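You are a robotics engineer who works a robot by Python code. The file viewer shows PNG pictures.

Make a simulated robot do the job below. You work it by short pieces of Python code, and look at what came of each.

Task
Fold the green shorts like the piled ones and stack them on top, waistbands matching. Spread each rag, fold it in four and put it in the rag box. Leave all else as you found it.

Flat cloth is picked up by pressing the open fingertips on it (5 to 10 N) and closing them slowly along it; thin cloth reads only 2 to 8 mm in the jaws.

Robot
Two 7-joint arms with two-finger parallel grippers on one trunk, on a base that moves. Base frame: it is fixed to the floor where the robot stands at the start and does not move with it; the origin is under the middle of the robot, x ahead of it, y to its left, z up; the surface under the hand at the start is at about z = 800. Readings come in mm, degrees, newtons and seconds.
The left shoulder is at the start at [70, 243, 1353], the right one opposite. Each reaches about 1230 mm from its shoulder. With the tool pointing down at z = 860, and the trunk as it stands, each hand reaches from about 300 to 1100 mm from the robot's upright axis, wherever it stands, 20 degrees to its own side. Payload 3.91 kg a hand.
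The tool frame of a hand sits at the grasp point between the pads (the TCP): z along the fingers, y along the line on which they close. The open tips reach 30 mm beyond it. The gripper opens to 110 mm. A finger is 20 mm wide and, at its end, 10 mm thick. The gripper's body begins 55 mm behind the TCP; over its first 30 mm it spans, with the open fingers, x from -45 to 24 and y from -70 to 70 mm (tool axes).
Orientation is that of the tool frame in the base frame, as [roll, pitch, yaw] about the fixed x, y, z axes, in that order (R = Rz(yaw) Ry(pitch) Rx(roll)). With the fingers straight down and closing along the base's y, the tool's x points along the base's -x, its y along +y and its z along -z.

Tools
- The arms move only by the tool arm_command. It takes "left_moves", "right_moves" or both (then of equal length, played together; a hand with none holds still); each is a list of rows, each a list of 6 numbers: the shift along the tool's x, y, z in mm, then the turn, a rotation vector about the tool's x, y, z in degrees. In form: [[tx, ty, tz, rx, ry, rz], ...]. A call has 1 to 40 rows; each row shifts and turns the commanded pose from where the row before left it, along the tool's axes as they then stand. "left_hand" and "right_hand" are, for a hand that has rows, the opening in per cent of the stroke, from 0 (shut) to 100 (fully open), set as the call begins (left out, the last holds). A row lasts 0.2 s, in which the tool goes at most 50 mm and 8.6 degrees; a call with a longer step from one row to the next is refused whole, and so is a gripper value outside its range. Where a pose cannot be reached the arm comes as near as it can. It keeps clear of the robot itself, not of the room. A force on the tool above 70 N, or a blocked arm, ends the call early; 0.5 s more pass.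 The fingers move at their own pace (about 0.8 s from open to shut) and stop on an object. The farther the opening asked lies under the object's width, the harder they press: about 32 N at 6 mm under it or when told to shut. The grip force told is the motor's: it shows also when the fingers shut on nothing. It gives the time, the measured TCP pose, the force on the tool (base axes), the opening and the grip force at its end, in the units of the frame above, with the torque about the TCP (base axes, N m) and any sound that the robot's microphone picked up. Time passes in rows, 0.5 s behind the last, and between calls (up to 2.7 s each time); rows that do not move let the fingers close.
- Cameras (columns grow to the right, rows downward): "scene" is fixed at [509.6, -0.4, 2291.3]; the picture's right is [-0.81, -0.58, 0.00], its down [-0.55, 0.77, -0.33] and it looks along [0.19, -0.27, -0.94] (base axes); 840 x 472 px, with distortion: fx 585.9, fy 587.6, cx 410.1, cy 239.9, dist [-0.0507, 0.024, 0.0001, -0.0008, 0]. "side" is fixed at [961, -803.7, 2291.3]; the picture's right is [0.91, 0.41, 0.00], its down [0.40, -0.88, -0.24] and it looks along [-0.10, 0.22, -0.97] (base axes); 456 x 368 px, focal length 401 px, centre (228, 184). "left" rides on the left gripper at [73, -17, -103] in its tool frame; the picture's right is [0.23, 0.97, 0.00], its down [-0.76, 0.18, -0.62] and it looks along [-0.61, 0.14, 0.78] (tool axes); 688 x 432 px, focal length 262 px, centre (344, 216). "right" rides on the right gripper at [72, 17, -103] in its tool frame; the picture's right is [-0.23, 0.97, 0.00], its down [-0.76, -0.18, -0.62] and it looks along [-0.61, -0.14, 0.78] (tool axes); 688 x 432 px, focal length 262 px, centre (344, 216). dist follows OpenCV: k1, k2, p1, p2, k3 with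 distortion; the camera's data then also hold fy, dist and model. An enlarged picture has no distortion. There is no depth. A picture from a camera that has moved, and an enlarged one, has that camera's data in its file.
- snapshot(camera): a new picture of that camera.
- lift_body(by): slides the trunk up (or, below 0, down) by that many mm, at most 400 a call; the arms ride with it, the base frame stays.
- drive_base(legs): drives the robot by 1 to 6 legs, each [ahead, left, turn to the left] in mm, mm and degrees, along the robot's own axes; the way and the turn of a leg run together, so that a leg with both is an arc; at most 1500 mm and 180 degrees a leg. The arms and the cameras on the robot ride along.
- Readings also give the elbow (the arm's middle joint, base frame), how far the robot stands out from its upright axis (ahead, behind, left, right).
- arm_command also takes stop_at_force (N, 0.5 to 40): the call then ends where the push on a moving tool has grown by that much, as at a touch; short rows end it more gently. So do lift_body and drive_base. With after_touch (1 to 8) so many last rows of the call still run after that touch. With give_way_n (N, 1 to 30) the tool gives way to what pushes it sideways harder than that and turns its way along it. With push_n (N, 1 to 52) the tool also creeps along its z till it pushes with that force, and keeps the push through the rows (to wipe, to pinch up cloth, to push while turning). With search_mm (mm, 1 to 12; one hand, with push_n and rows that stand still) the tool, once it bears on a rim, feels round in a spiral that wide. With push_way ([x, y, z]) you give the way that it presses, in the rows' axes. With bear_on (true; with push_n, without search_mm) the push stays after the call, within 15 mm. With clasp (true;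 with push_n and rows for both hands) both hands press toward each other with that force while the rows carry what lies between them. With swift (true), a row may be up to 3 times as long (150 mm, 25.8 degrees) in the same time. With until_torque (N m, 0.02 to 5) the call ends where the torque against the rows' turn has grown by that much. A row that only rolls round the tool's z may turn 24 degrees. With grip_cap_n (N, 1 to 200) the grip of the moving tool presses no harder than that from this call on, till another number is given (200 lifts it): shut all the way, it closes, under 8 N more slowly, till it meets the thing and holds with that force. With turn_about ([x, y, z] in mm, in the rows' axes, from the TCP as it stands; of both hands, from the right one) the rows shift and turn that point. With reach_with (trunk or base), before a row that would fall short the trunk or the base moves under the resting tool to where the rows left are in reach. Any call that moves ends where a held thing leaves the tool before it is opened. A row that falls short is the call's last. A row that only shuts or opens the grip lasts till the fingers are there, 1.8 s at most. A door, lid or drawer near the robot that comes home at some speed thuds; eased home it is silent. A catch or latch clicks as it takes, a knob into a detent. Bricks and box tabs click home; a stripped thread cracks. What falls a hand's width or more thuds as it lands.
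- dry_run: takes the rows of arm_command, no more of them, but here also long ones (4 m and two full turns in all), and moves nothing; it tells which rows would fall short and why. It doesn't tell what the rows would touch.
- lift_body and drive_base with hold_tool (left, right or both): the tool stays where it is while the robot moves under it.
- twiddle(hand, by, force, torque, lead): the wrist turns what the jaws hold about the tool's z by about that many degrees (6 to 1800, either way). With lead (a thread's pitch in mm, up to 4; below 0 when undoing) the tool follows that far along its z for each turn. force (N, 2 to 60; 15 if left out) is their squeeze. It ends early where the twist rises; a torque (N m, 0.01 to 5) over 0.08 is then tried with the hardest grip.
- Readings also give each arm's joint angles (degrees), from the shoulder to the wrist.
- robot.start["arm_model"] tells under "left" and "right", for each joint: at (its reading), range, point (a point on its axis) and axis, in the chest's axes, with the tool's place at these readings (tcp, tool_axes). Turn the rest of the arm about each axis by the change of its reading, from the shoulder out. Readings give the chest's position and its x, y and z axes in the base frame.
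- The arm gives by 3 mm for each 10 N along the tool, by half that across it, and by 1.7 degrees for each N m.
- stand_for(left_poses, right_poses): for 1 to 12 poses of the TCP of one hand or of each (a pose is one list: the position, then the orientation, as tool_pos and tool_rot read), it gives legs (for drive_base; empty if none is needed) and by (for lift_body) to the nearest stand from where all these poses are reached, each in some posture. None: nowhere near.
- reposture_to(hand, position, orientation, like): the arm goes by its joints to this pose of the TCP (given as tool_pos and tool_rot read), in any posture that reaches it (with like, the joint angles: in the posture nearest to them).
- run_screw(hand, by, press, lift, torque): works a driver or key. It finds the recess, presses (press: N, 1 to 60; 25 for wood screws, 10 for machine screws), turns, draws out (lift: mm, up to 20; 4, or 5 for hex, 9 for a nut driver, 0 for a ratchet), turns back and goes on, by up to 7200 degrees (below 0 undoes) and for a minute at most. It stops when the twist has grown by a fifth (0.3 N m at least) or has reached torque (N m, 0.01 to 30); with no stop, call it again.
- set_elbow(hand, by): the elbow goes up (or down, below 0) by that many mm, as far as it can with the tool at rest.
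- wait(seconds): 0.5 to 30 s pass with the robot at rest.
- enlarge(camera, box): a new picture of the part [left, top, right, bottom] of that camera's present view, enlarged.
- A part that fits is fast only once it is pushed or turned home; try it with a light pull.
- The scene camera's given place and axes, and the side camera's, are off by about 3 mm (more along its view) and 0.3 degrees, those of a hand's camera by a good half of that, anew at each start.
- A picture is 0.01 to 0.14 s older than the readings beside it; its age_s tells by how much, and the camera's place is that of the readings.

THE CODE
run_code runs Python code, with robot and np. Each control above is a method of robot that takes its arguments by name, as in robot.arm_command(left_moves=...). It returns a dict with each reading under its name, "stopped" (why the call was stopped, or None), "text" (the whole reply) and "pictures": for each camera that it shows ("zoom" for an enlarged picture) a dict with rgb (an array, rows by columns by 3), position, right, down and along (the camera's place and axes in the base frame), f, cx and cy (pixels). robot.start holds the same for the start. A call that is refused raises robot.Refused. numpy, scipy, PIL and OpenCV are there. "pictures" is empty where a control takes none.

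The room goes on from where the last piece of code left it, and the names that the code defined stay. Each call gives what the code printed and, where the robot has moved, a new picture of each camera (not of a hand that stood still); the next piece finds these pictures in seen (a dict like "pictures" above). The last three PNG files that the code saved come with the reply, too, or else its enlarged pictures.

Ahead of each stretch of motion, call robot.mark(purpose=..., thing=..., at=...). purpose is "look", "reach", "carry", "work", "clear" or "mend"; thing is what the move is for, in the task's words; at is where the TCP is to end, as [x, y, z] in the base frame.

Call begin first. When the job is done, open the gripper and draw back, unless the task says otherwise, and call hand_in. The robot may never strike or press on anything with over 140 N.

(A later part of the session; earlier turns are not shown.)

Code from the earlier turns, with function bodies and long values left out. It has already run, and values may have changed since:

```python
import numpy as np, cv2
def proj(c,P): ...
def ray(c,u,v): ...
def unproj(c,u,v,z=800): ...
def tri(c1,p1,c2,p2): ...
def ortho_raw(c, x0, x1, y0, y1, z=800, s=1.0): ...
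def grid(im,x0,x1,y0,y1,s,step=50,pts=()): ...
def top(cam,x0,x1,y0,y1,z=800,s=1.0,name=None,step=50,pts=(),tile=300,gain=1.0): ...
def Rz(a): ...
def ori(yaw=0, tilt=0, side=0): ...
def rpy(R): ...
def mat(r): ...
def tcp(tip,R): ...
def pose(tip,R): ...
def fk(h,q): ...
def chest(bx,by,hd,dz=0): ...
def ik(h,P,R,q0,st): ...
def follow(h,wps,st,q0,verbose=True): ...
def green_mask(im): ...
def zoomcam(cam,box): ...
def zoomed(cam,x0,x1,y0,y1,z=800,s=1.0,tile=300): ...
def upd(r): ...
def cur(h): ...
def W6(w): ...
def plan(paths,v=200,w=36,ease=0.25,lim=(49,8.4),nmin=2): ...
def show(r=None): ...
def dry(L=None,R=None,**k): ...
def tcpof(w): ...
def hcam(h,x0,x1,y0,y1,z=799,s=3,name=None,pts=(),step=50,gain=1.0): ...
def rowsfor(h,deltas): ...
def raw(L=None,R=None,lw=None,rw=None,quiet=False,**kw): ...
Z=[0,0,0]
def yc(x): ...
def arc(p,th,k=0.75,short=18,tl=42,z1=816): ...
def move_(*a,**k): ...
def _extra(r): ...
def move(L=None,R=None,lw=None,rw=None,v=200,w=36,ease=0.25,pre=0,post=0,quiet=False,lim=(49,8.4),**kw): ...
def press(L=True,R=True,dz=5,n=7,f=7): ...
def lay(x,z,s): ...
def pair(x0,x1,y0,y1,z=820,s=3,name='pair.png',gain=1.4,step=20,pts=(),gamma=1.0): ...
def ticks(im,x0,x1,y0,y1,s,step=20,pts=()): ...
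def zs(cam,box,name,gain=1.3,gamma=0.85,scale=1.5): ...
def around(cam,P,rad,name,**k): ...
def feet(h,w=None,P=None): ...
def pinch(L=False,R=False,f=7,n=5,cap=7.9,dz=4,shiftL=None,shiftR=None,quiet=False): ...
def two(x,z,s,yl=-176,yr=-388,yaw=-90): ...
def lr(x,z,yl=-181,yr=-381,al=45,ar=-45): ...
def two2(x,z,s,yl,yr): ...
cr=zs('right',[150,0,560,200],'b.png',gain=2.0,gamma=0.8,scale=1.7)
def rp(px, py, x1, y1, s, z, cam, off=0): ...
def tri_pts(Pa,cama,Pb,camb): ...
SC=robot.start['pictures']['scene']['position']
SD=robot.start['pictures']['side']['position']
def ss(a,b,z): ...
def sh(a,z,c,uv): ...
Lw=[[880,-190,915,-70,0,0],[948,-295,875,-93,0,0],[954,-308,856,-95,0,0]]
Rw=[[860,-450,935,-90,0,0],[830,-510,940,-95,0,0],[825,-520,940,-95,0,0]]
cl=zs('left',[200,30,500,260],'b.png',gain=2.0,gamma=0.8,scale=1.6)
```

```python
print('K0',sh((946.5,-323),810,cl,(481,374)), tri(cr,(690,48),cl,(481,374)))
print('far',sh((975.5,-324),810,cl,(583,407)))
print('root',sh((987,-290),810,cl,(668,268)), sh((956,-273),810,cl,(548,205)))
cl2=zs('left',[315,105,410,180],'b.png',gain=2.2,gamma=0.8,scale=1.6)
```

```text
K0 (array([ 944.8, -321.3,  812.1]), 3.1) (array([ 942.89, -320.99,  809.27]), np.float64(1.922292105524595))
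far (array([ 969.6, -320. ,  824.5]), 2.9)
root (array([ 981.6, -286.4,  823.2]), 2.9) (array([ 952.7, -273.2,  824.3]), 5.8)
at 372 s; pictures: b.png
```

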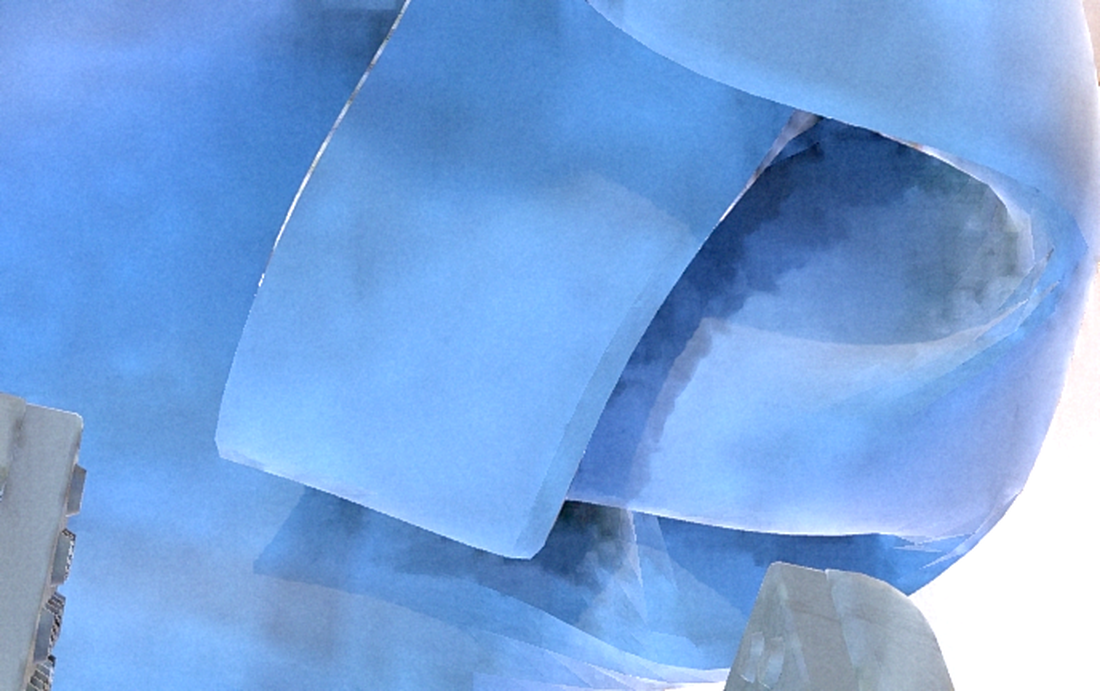

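```python
move(L=[[959,-307,835,-106,0,0],[960,-307,812,-109,0,0]],lw=36,v=80,quiet=True)
raw(L=[[2.4,-0.8,0]]*3+[Z],lw=0,grip_cap_n=30)
robot.mark(purpose='work',thing='blue rag',at=tcpof([975,-190,900,-80,0,0]))
move(L=[[970,-305,850,-105,0,0],[980,-260,890,-95,0,0]],v=120)
pair(760,1060,-450,-130,z=810,s=2.5,gain=1.9,gamma=0.8)
cl=zs('left',[100,0,560,260],'b.png',gain=2.0,gamma=0.8,scale=1.6)
```

```text
left tip [ 966.7 -308.9  813.5 -108.9    0.1    0.1] w 3.8 grip 32.2 F [-0.7, -0.2, 3.8] q [ 69.  24. -93.  84.  71. -76. -46.] elb [703.0, 104.0, 1171.0]
right tip [ 824.7 -520.1  939.7  -95.1   -0.1   -0. ] w 35.8 grip 0.1 F [-0.3, -0.8, 0.2] q [  72.   50.  -90.  116. -107.   83.  -18.] elb [582.0, -956.0, 1239.0]
t 374.4 base [157.4, -321.0, -0.4] stopped None
left tip [ 980.1 -259.8  889.   -95.3    0.    -0.3] w 3.8 grip 32.0 F [0.3, -0.8, -0.2] q [ 72.  29. -90.  88.  74. -81. -35.] elb [694.0, 152.0, 1205.0]
right tip [ 824.4 -519.8  940.1  -95.1   -0.1   -0. ] w 35.8 grip 0.0 F [-0.3, -0.9, 0.4] q [  72.   50.  -90.  116. -107.   83.  -18.] elb [581.0, -956.0, 1239.0]
t 375.9 base [157.4, -321.0, -0.4] stopped None
at 376 s; pictures: scene, left, side, pair.png, b.png
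```

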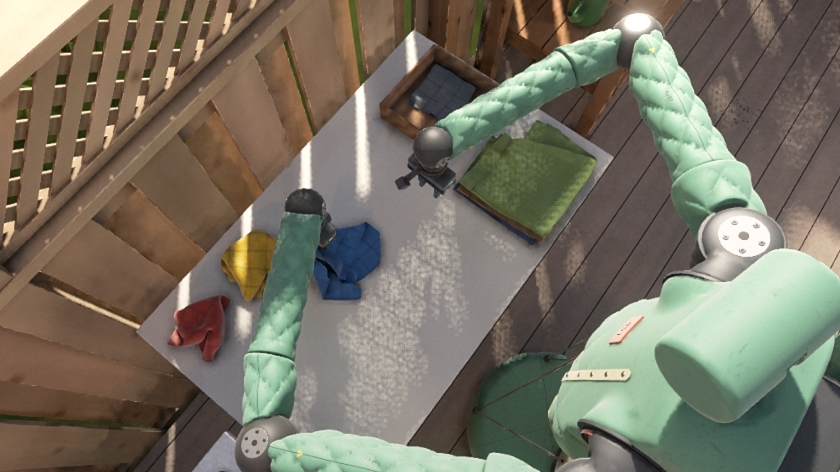

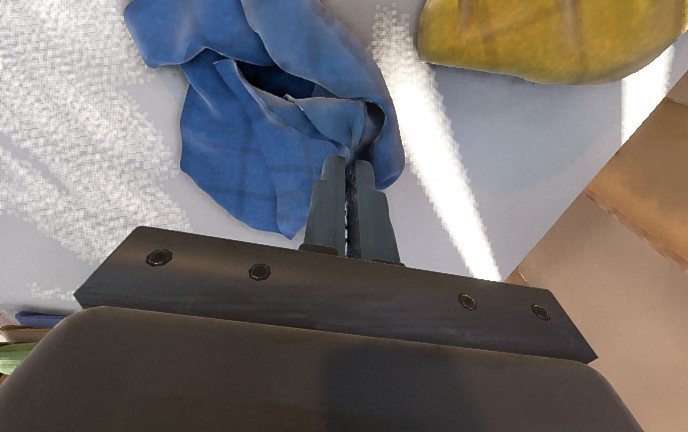

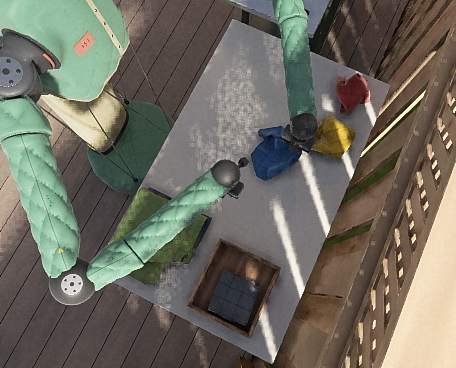

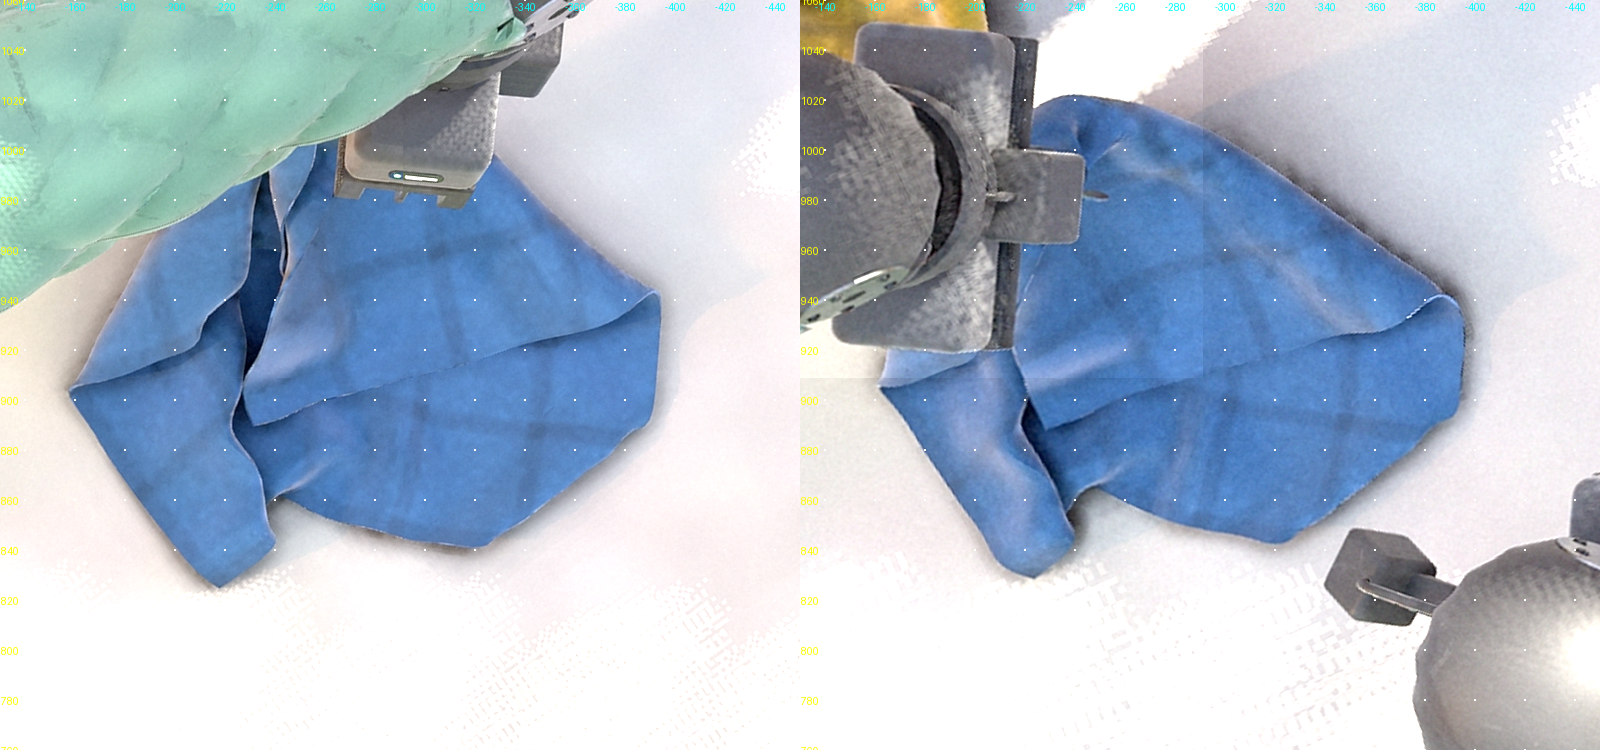

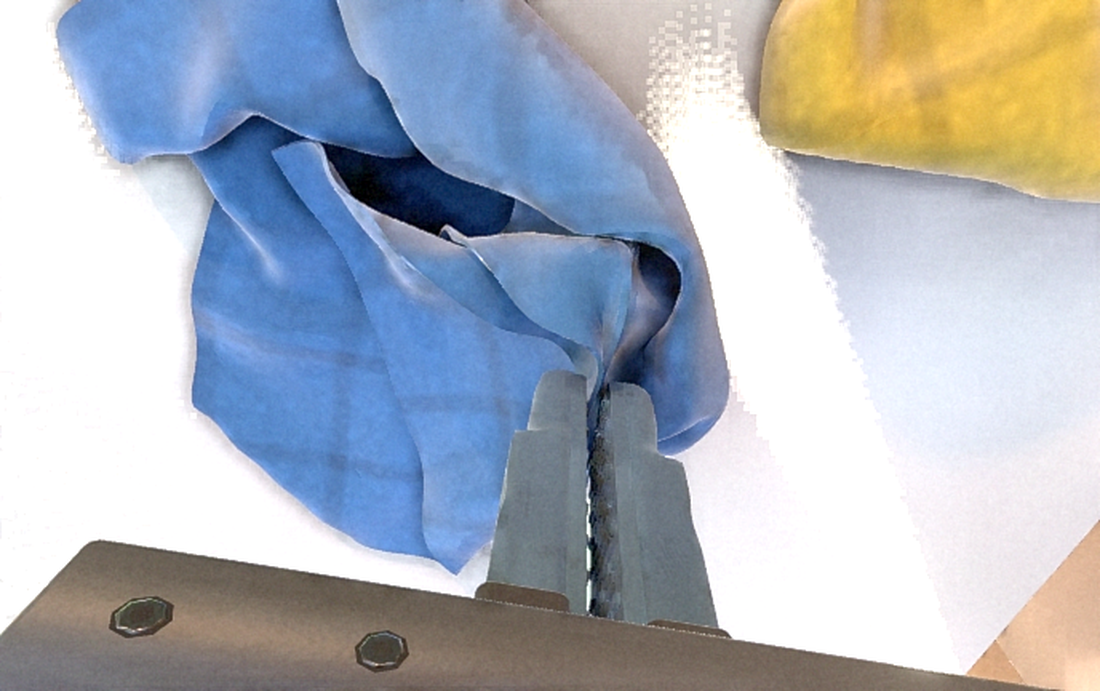

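```python
Lw=[[950,-250,980,-92,0,0],[880,-240,1090,-90,0,0],[840,-230,1140,-90,0,0]]
robot.mark(purpose='work',thing='blue rag',at=tcpof(Lw[-1]))
move(L=Lw,v=180)
c1=around('scene',[[840,-230,1140],[760,-150,800],[920,-320,800]],70,'a.png',gain=1.7,gamma=0.8)
c2=around('side',[[840,-230,1140],[760,-150,800],[920,-320,800]],70,'b.png',gain=1.7,gamma=0.8)
cl=zs('left',[180,0,520,260],'c.png',gain=1.7,gamma=0.8,scale=1.4)
```

```text
left tip [ 839.8 -230.1 1139.9  -89.9   -0.2    0.3] w 3.8 grip 31.7 F [0.6, -0.5, -0.3] q [ 84.  40. -82. 116.  88. -96. -15.] elb [663.0, 242.0, 1317.0]
right tip [ 824.5 -519.2  939.9  -95.1   -0.1   -0. ] w 35.8 grip 0.0 F [-0.5, -0.9, 0.4] q [  72.   50.  -90.  116. -107.   83.  -19.] elb [582.0, -956.0, 1239.0]
t 378.3 base [157.4, -321.0, -0.4] stopped None
at 380 s; pictures: scene, left, side, a.png, b.png, c.png
```

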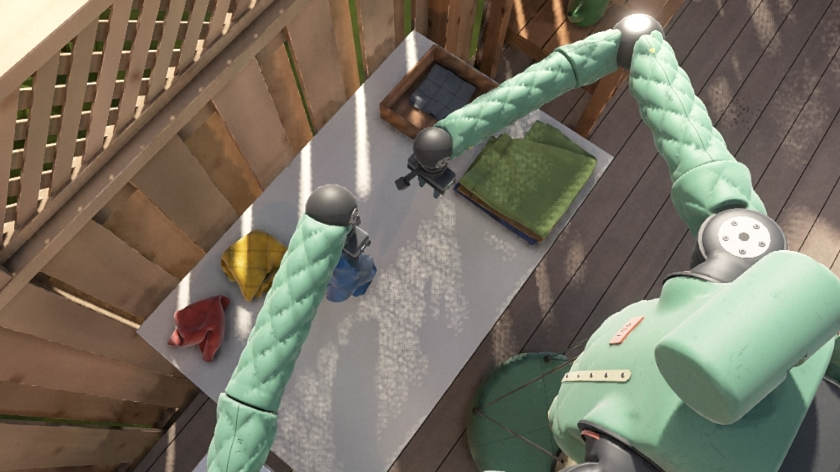

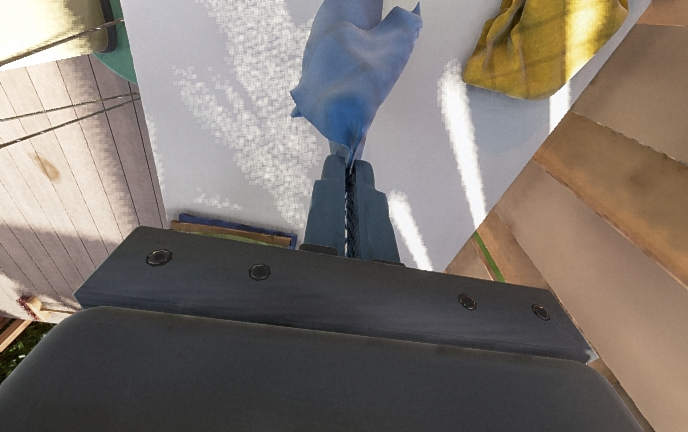

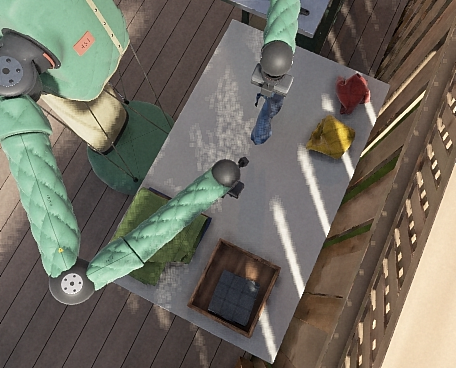

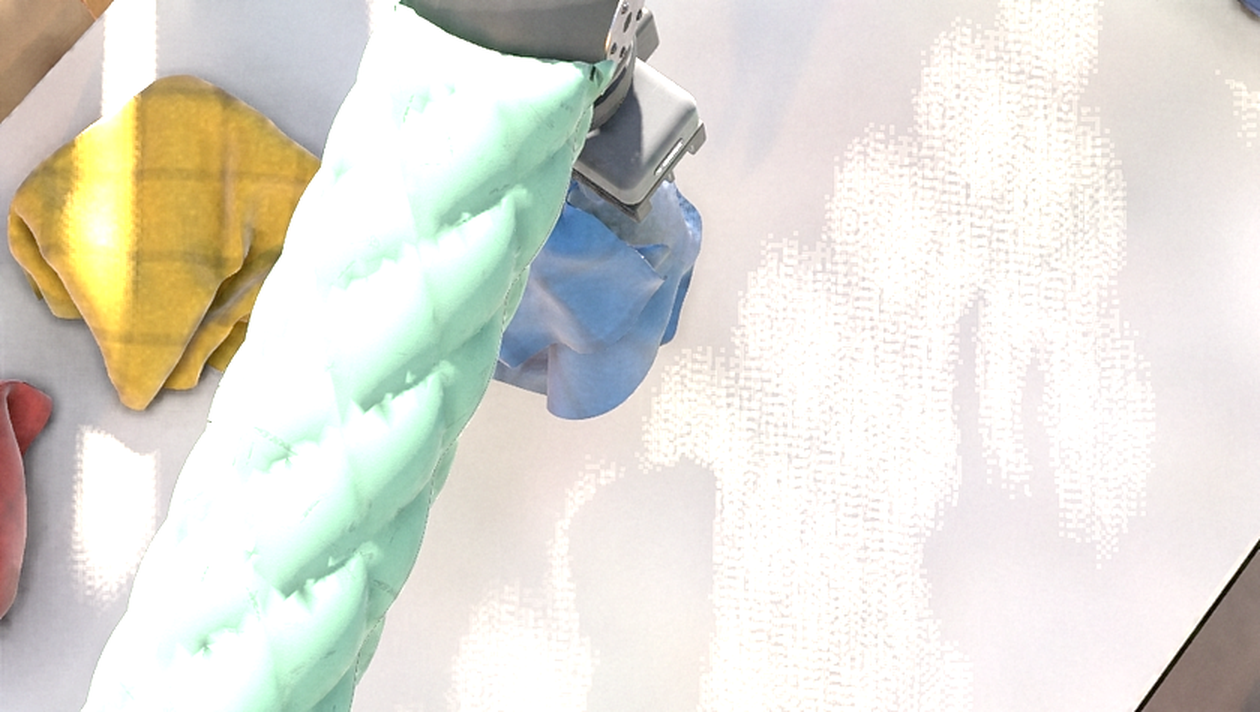

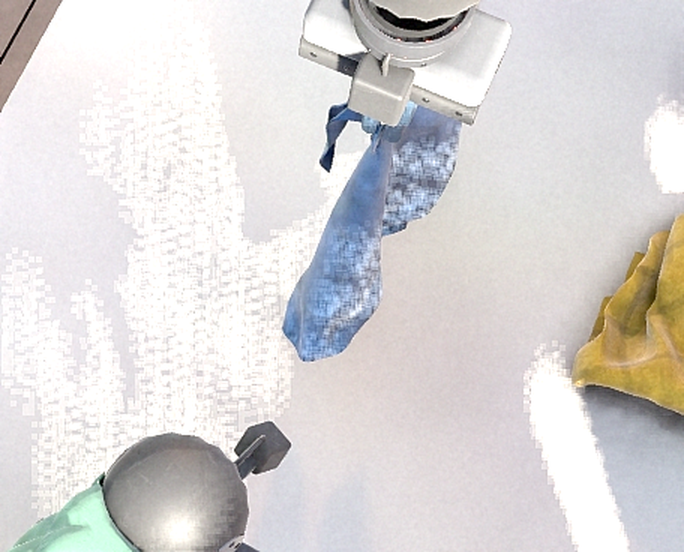

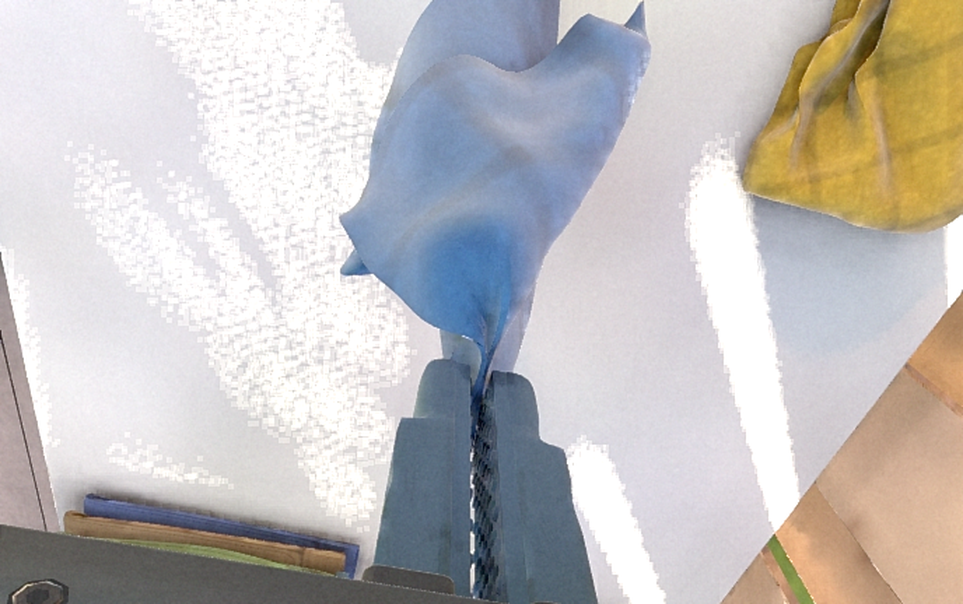

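```python
print(tri(c1,(665,280),cl,(340,217)), tri(c1,(668,247),cl,(342,272)))
print(tri(c2,(320,163),cl,(340,217)), tri(c2,(328,171),cl,(342,272)), tri(c2,(330,106),cl,(340,217)))
print(tri(c1,(665,280),c2,(330,106)), tri(c1,(668,247),c2,(328,171)))
print('bottom',tri(c1,(680,335),c2,(303,360)), tri(c1,(700,235),c2,(303,360)))
c1=around('scene',[[840,-230,1000]],110,'a.png',gain=1.5,gamma=0.9)
c2=around('side',[[840,-230,1000]],130,'b.png',gain=1.4,gamma=0.9,scale=2)
cl=zs('left',[270,0,440,170],'c.png',gain=1.6,gamma=0.9,scale=1.7)
```

```text
(array([ 797.66, -216.85, 1079.18]), np.float64(11.505526265304635)) (array([ 802.31, -228.33, 1091.21]), np.float64(11.640847845423485))
(array([ 796.2 , -223.95, 1032.62]), np.float64(12.3410401989473)) (array([ 803.76, -236.22, 1052.87]), np.float64(16.779739735801453)) (array([ 798.25, -208.94, 1086.7 ]), np.float64(1.540828439919578))
(array([ 797.75, -217.18, 1099.56]), np.float64(7.067742623564588)) (array([ 812.88, -239.79, 1059.4 ]), np.float64(0.29286188578868716))
bottom (array([ 834.97, -262.65,  771.75]), np.float64(22.470364019479582)) (array([ 841.57, -297.05,  866.8 ]), np.float64(17.816134860885715))
at 382 s; pictures: a.png, b.png, c.png
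```

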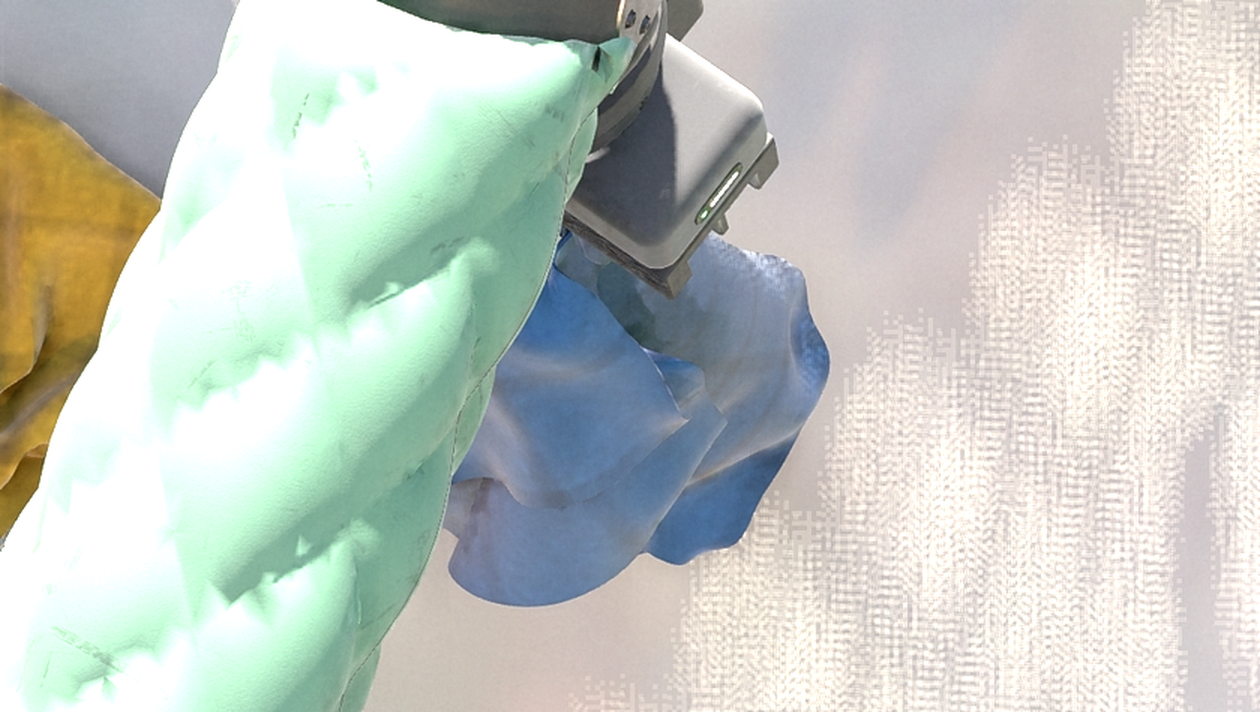

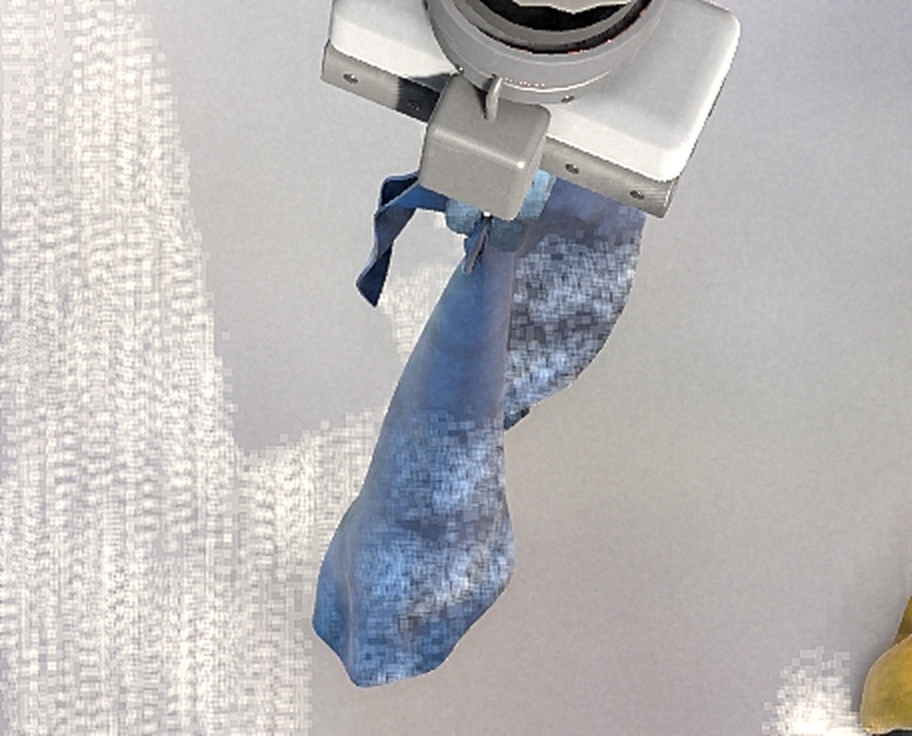

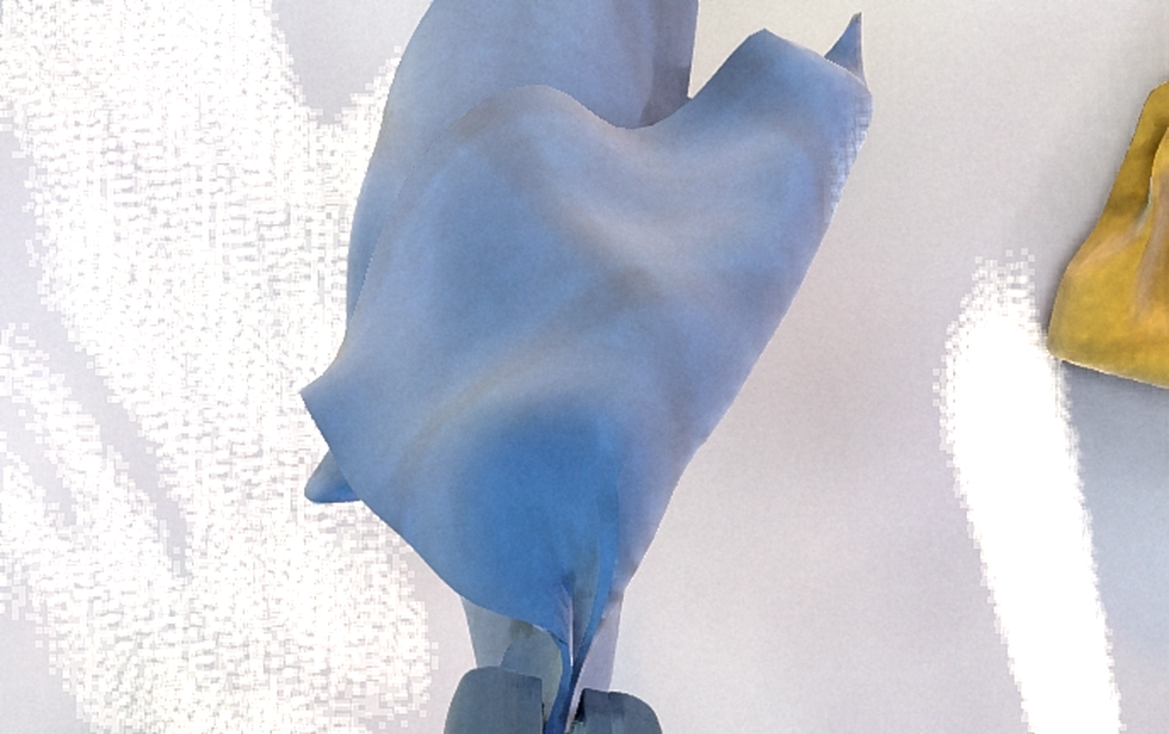

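```python
Rw=[[800,-470,1000,-100,35,0],[765,-390,1075,-108,75,0]]
dry(R=Rw)
```

```text
12 every row is in reach
at 382 s; pictures: scene, side
```

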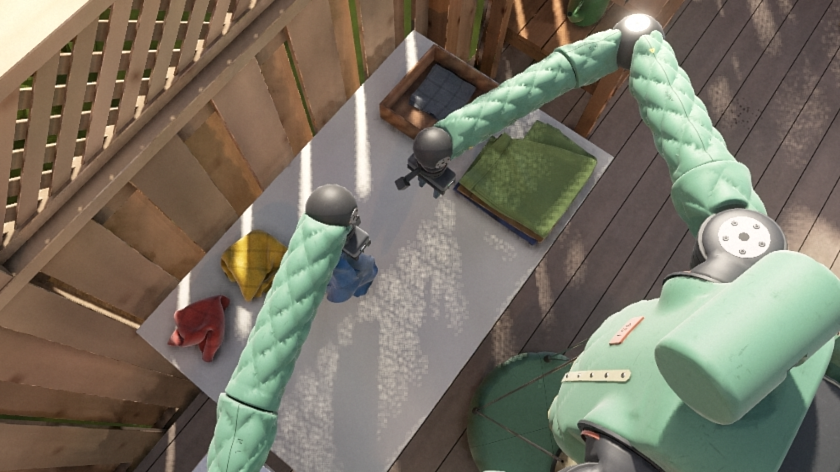

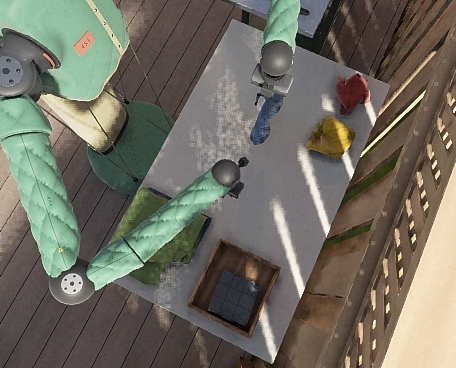

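```python
Rw=[[795,-465,1005,-102,36,0],[752,-375,1085,-112,78,0]]
robot.mark(purpose='reach',thing='blue rag',at=tcpof([800,-225,1070,-112,78,0]))
move(R=Rw,v=200,w=41)
cr=zs('right',[200,0,520,260],'b.png',gain=1.6,gamma=0.85,scale=1.8)
```

```text
left tip [ 839.8 -230.7 1140.1  -89.9   -0.2    0.2] w 3.8 grip 32.1 F [0.4, -0.5, -0.2] q [ 84.  40. -82. 115.  88. -96. -15.] elb [663.0, 241.0, 1316.0]
right tip [ 752.  -377.  1086.  -111.8   78.1   -0.3] w 35.8 grip 0.0 F [-0.4, 0.3, 2.7] q [  43.   61.  -67.  133. -114.   12.   -6.] elb [435.0, -1021.0, 1152.0]
t 384.8 base [157.4, -321.0, -0.4] stopped None
at 385 s; pictures: scene, right, side, b.png
```

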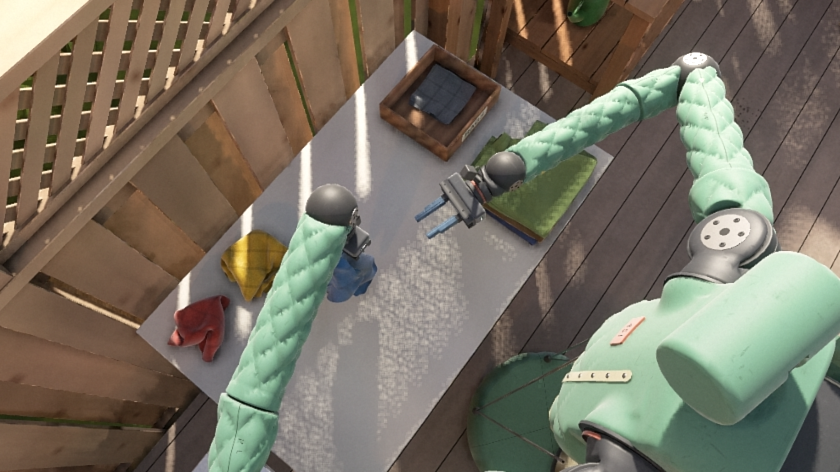

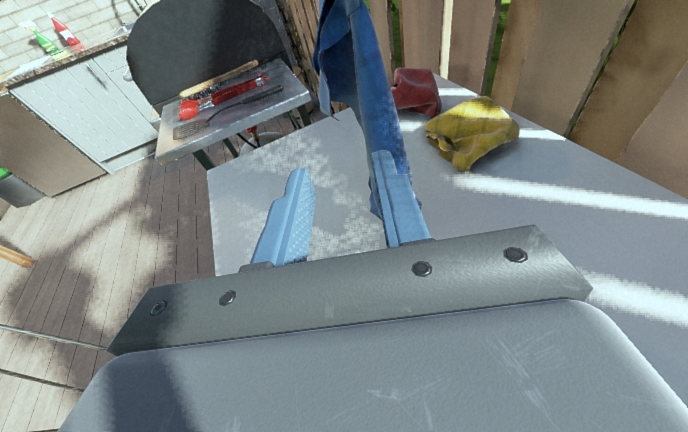

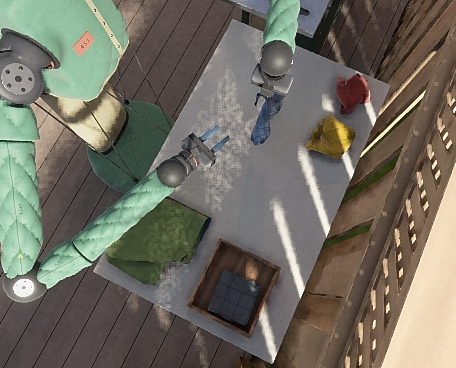

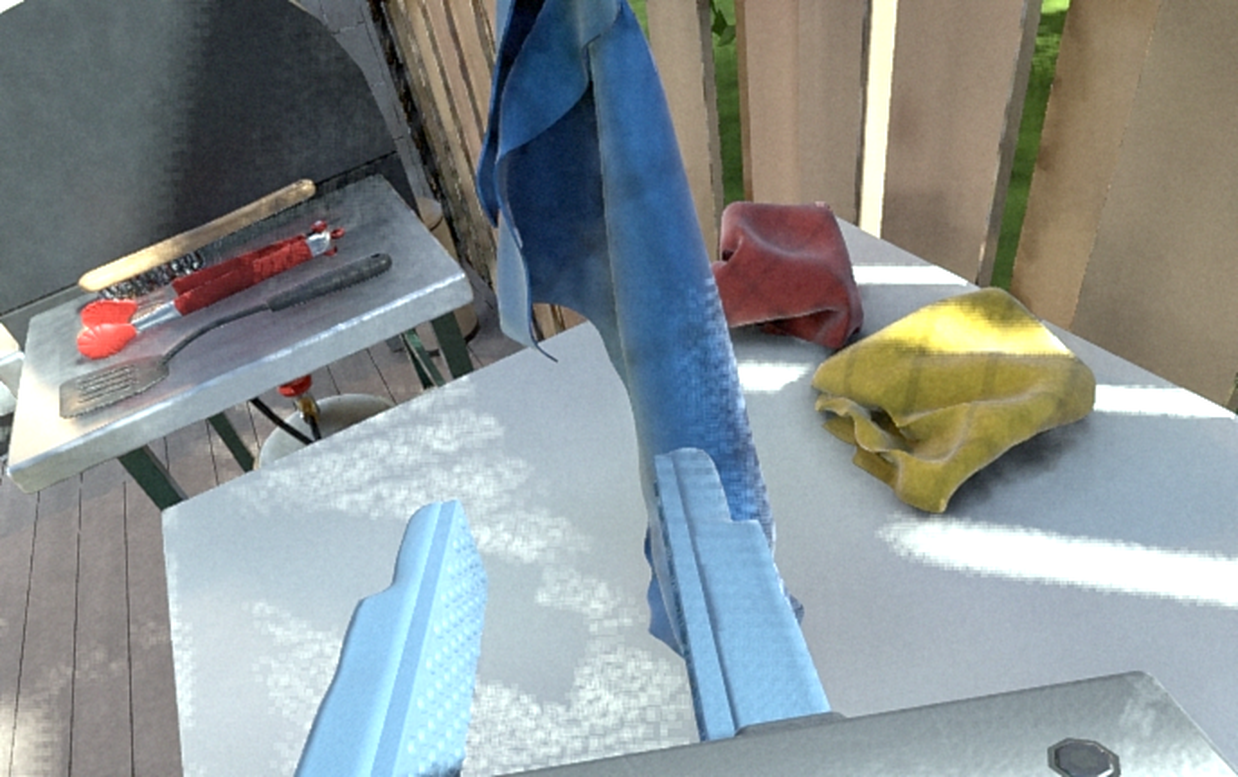

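```python
cr=zs('right',[290,0,400,135],'b.png',gain=1.9,gamma=0.8,scale=1.9)
c2=around('side',[[805,-225,1060]],55,'a.png',gain=1.7,gamma=0.8,scale=1.8)
c1=around('scene',[[805,-225,1060]],60,'c.png',gain=1.5,gamma=0.9,scale=1.3)
```

```text
at 385 s; pictures: b.png, a.png, c.png
```

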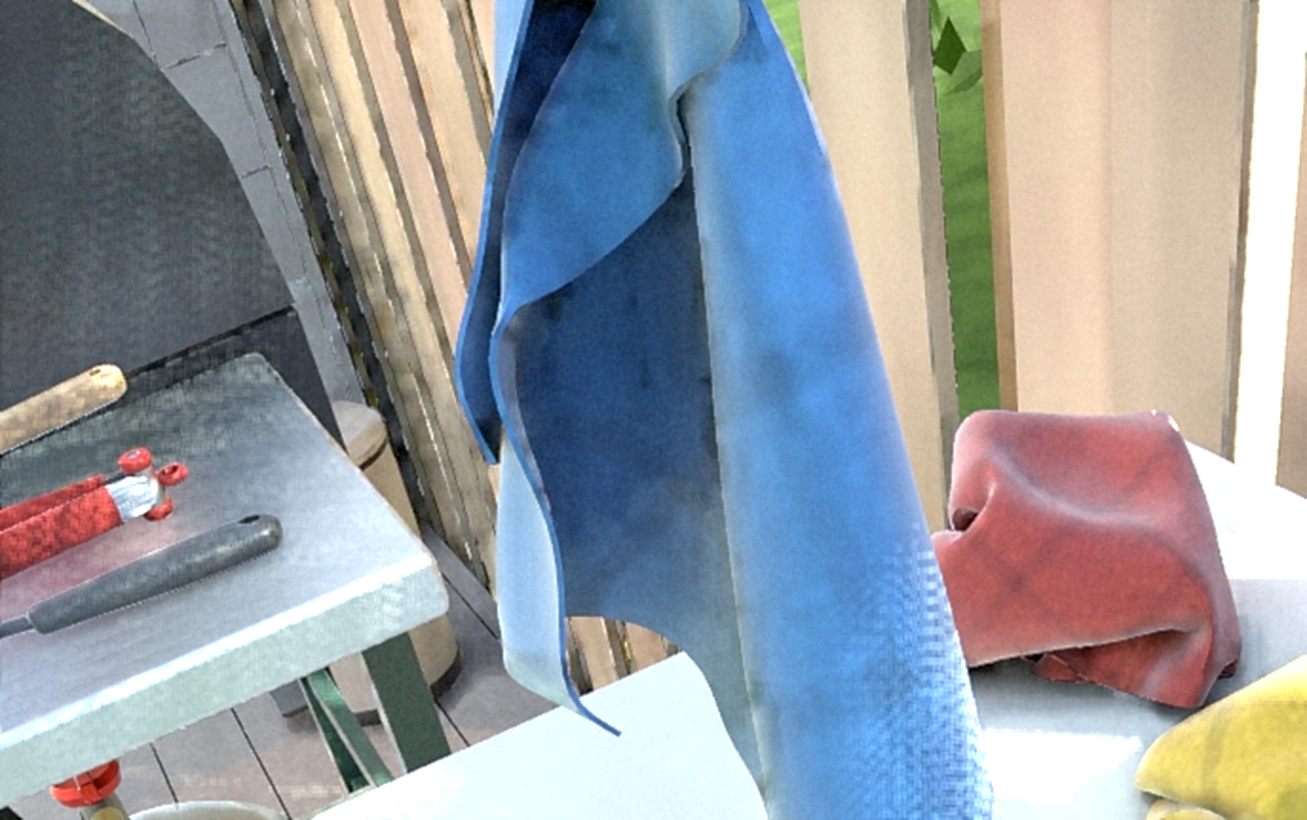

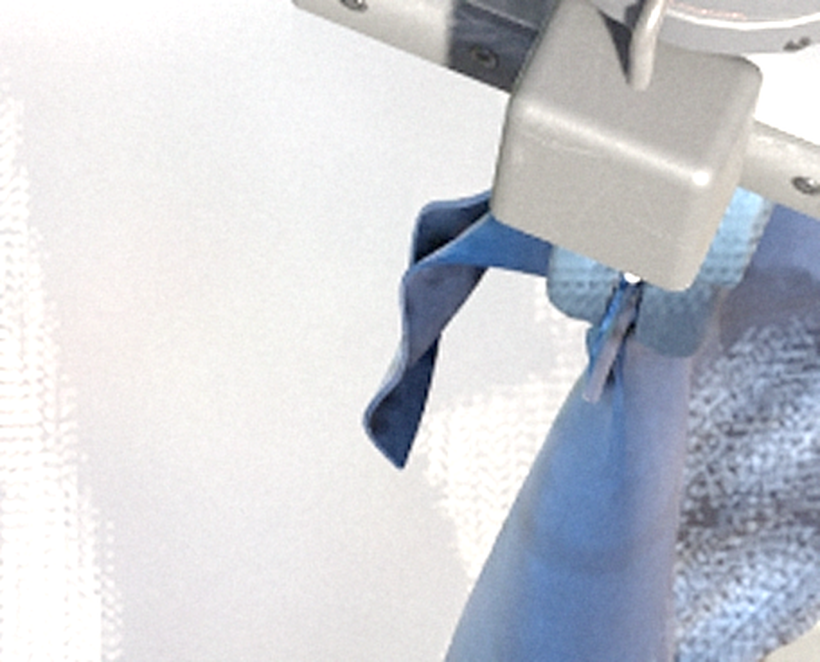

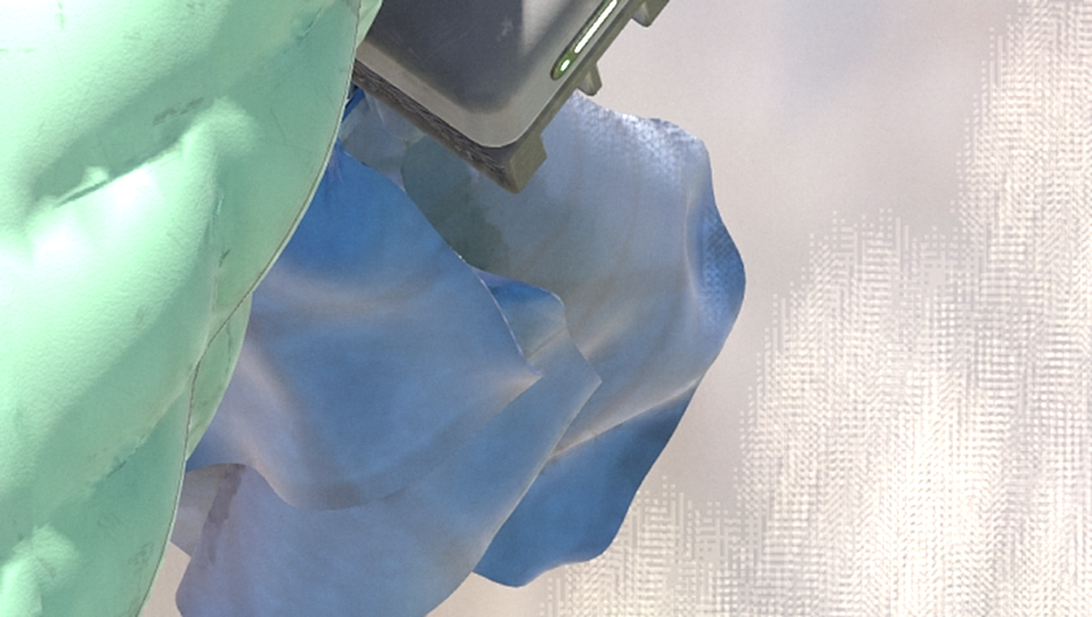

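```python
print('outer tip',tri(cr,(490,462),c1,(540,377)))
print('inner tip',tri(cr,(620,735),c1,(600,380)), tri(cr,(620,735),c2,(402,467)), tri(c1,(600,380),c2,(402,467)))
print('inner elbow',tri(cr,(508,668),c2,(365,425)), tri(cr,(508,668),c1,(600,380)), tri(cr,(565,680),c2,(365,425)))
print('kink',tri(cr,(510,315),c1,(560,297)), tri(cr,(510,315),c2,(410,275)), tri(c1,(560,297),c2,(410,275)))
print('outer bend',tri(cr,(458,370),c2,(422,208)), tri(cr,(458,370),c1,(540,377)))
cl=zs('left',[270,0,440,170],'c.png',gain=1.6,gamma=0.9,scale=1.7)
print(tri(cl,(303,393),cr,(490,462)),tri(cl,(303,393),cr,(458,370)), tri(cl,(306,492),cr,(510,315)),tri(cl,(306,492),cr,(620,735)))
```

```text
outer tip (array([ 797.82, -211.97, 1076.57]), np.float64(4.277045708020874))
inner tip (array([ 801.24, -227.14, 1028.62]), np.float64(0.026035583921338246)) (array([ 804.69, -223.22, 1024.99]), np.float64(4.734393553419814)) (array([ 804.46, -226.35, 1025.65]), np.float64(5.666391638730748))
inner elbow (array([ 792.95, -225.24, 1044.81]), np.float64(16.278337869991883)) (array([ 791.07, -222.84, 1048.3 ]), np.float64(11.163810510078005)) (array([ 797.25, -225.65, 1040.72]), np.float64(6.031325837611508))
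kink (array([ 801.74, -223.26, 1099.01]), np.float64(1.2319012144047647)) (array([ 802.63, -226.48, 1099.67]), np.float64(2.4537423781342484)) (array([ 802.72, -224.09, 1093.17]), np.float64(0.4310258548943516))
outer bend (array([ 797.5 , -209.54, 1089.51]), np.float64(4.177519167912248)) (array([ 796.02, -209.83, 1090.55]), np.float64(1.326378803629008))
(array([ 796.  , -210.89, 1075.74]), np.float64(0.06881247115617936)) (array([ 797.02, -206.99, 1089.33]), np.float64(1.813729404862184)) (array([ 802.21, -219.08, 1097.95]), np.float64(2.646337197737799)) (array([ 795.16, -240.61, 1036.97]), np.float64(4.037022336479432))
at 385 s; pictures: c.png
```

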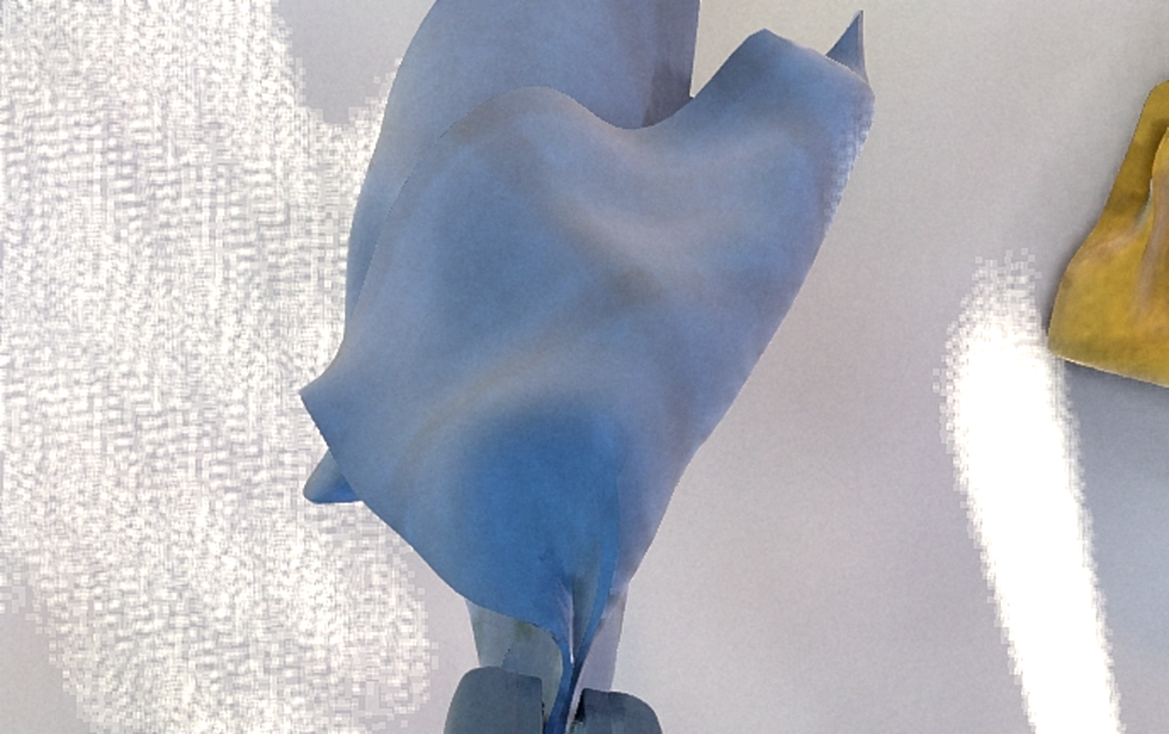

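```python
for uv in [(560,445),(520,505),(480,565),(440,605)]:
    print(uv,tri(c1,uv,cr,(508,668)), tri(c1,uv,cr,(535,690)), tri(c1,uv,cr,(570,710)))
for uv in [(440,455),(370,505),(310,510),(250,465)]:
    print('outer',uv,[ (np.round(tri(c1,uv,cl,q)[0]),round(tri(c1,uv,cl,q)[1],1)) for q in [(350,310),(400,190),(470,110),(540,87),(630,127)] if tri(c1,uv,cl,q)[1]<4])
# tube edge
print([ (np.round(tri(cr,q,c2,(520,520))[0]),round(tri(cr,q,c2,(520,520))[1],1)) for q in [(700,250),(715,400),(735,600),(765,800)]])
```

```text
(560, 445) (array([ 792.68, -209.27, 1041.05]), np.float64(8.083681971017253)) (array([ 795.11, -210.36, 1035.23]), np.float64(5.910269673774951)) (array([ 798.44, -211.67, 1028.92]), np.float64(2.177933138827535))
(520, 505) (array([ 794.47, -196.32, 1034.18]), np.float64(5.6630995795944035)) (array([ 797.01, -197.41, 1028.07]), np.float64(3.37805702204437)) (array([ 800.5 , -198.72, 1021.46]), np.float64(0.5397058204223546))
(480, 565) (array([ 796.27, -183.3 , 1027.29]), np.float64(3.2298243766370067)) (array([ 798.93, -184.38, 1020.89]), np.float64(0.8314767067061788)) (array([ 802.58, -185.69, 1013.95]), np.float64(3.2740314196074713))
(440, 605) (array([ 798.78, -173.  , 1022.04]), np.float64(3.505011574724682)) (array([ 801.54, -174.06, 1015.39]), np.float64(1.027338906934396)) (array([ 805.33, -175.35, 1008.19]), np.float64(3.2162070195609918))
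outer (440, 455) []
outer (370, 505) []
outer (310, 510) [(array([ 816., -166., 1088.]), np.float64(3.2))]
outer (250, 465) [(array([ 824., -162., 1114.]), np.float64(1.0)), (array([ 838., -167., 1065.]), np.float64(2.8))]
[(array([ 830., -256., 1104.]), np.float64(16.5)), (array([ 830., -247., 1082.]), np.float64(12.2)), (array([ 829., -233., 1045.]), np.float64(4.9)), (array([ 829., -214.,  996.]), np.float64(6.9))]
at 385 s; pictures: none, as the robot has not moved
```

```python
Rw=[[788,-295,1060,-99,78,0],[797,-245,1048,-95,78,0],[801,-198,1038,-95,78,0]]
dry(R=Rw)
robot.mark(purpose='reach',thing='blue rag',at=tcpof(Rw[-1]))
move(R=Rw,rw=27,v=130)
cr=zs('right',[230,0,470,230],'b.png',gain=1.8,gamma=0.8,scale=1.5)
cl=zs('left',[220,0,440,190],'c.png',gain=1.6,gamma=0.9,scale=1.4)
```

```text
6 every row is in reach
left tip [ 839.9 -229.1 1139.7  -89.9   -0.3    0.3] w 3.8 grip 31.9 F [0.3, -0.7, -0.3] q [ 84.  40. -82. 116.  88. -96. -15.] elb [663.0, 242.0, 1317.0]
right tip [ 800.9 -197.1 1036.7  -94.7   78.    -0.2] w 26.9 grip 0.2 F [-0.4, 0.6, 3.2] q [ 52.  38. -75. 114. -77.  20. -46.] elb [580.0, -874.0, 1088.0]
t 387.3 base [157.4, -321.0, -0.4] stopped None
at 388 s; pictures: scene, right, side, b.png, c.png
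```

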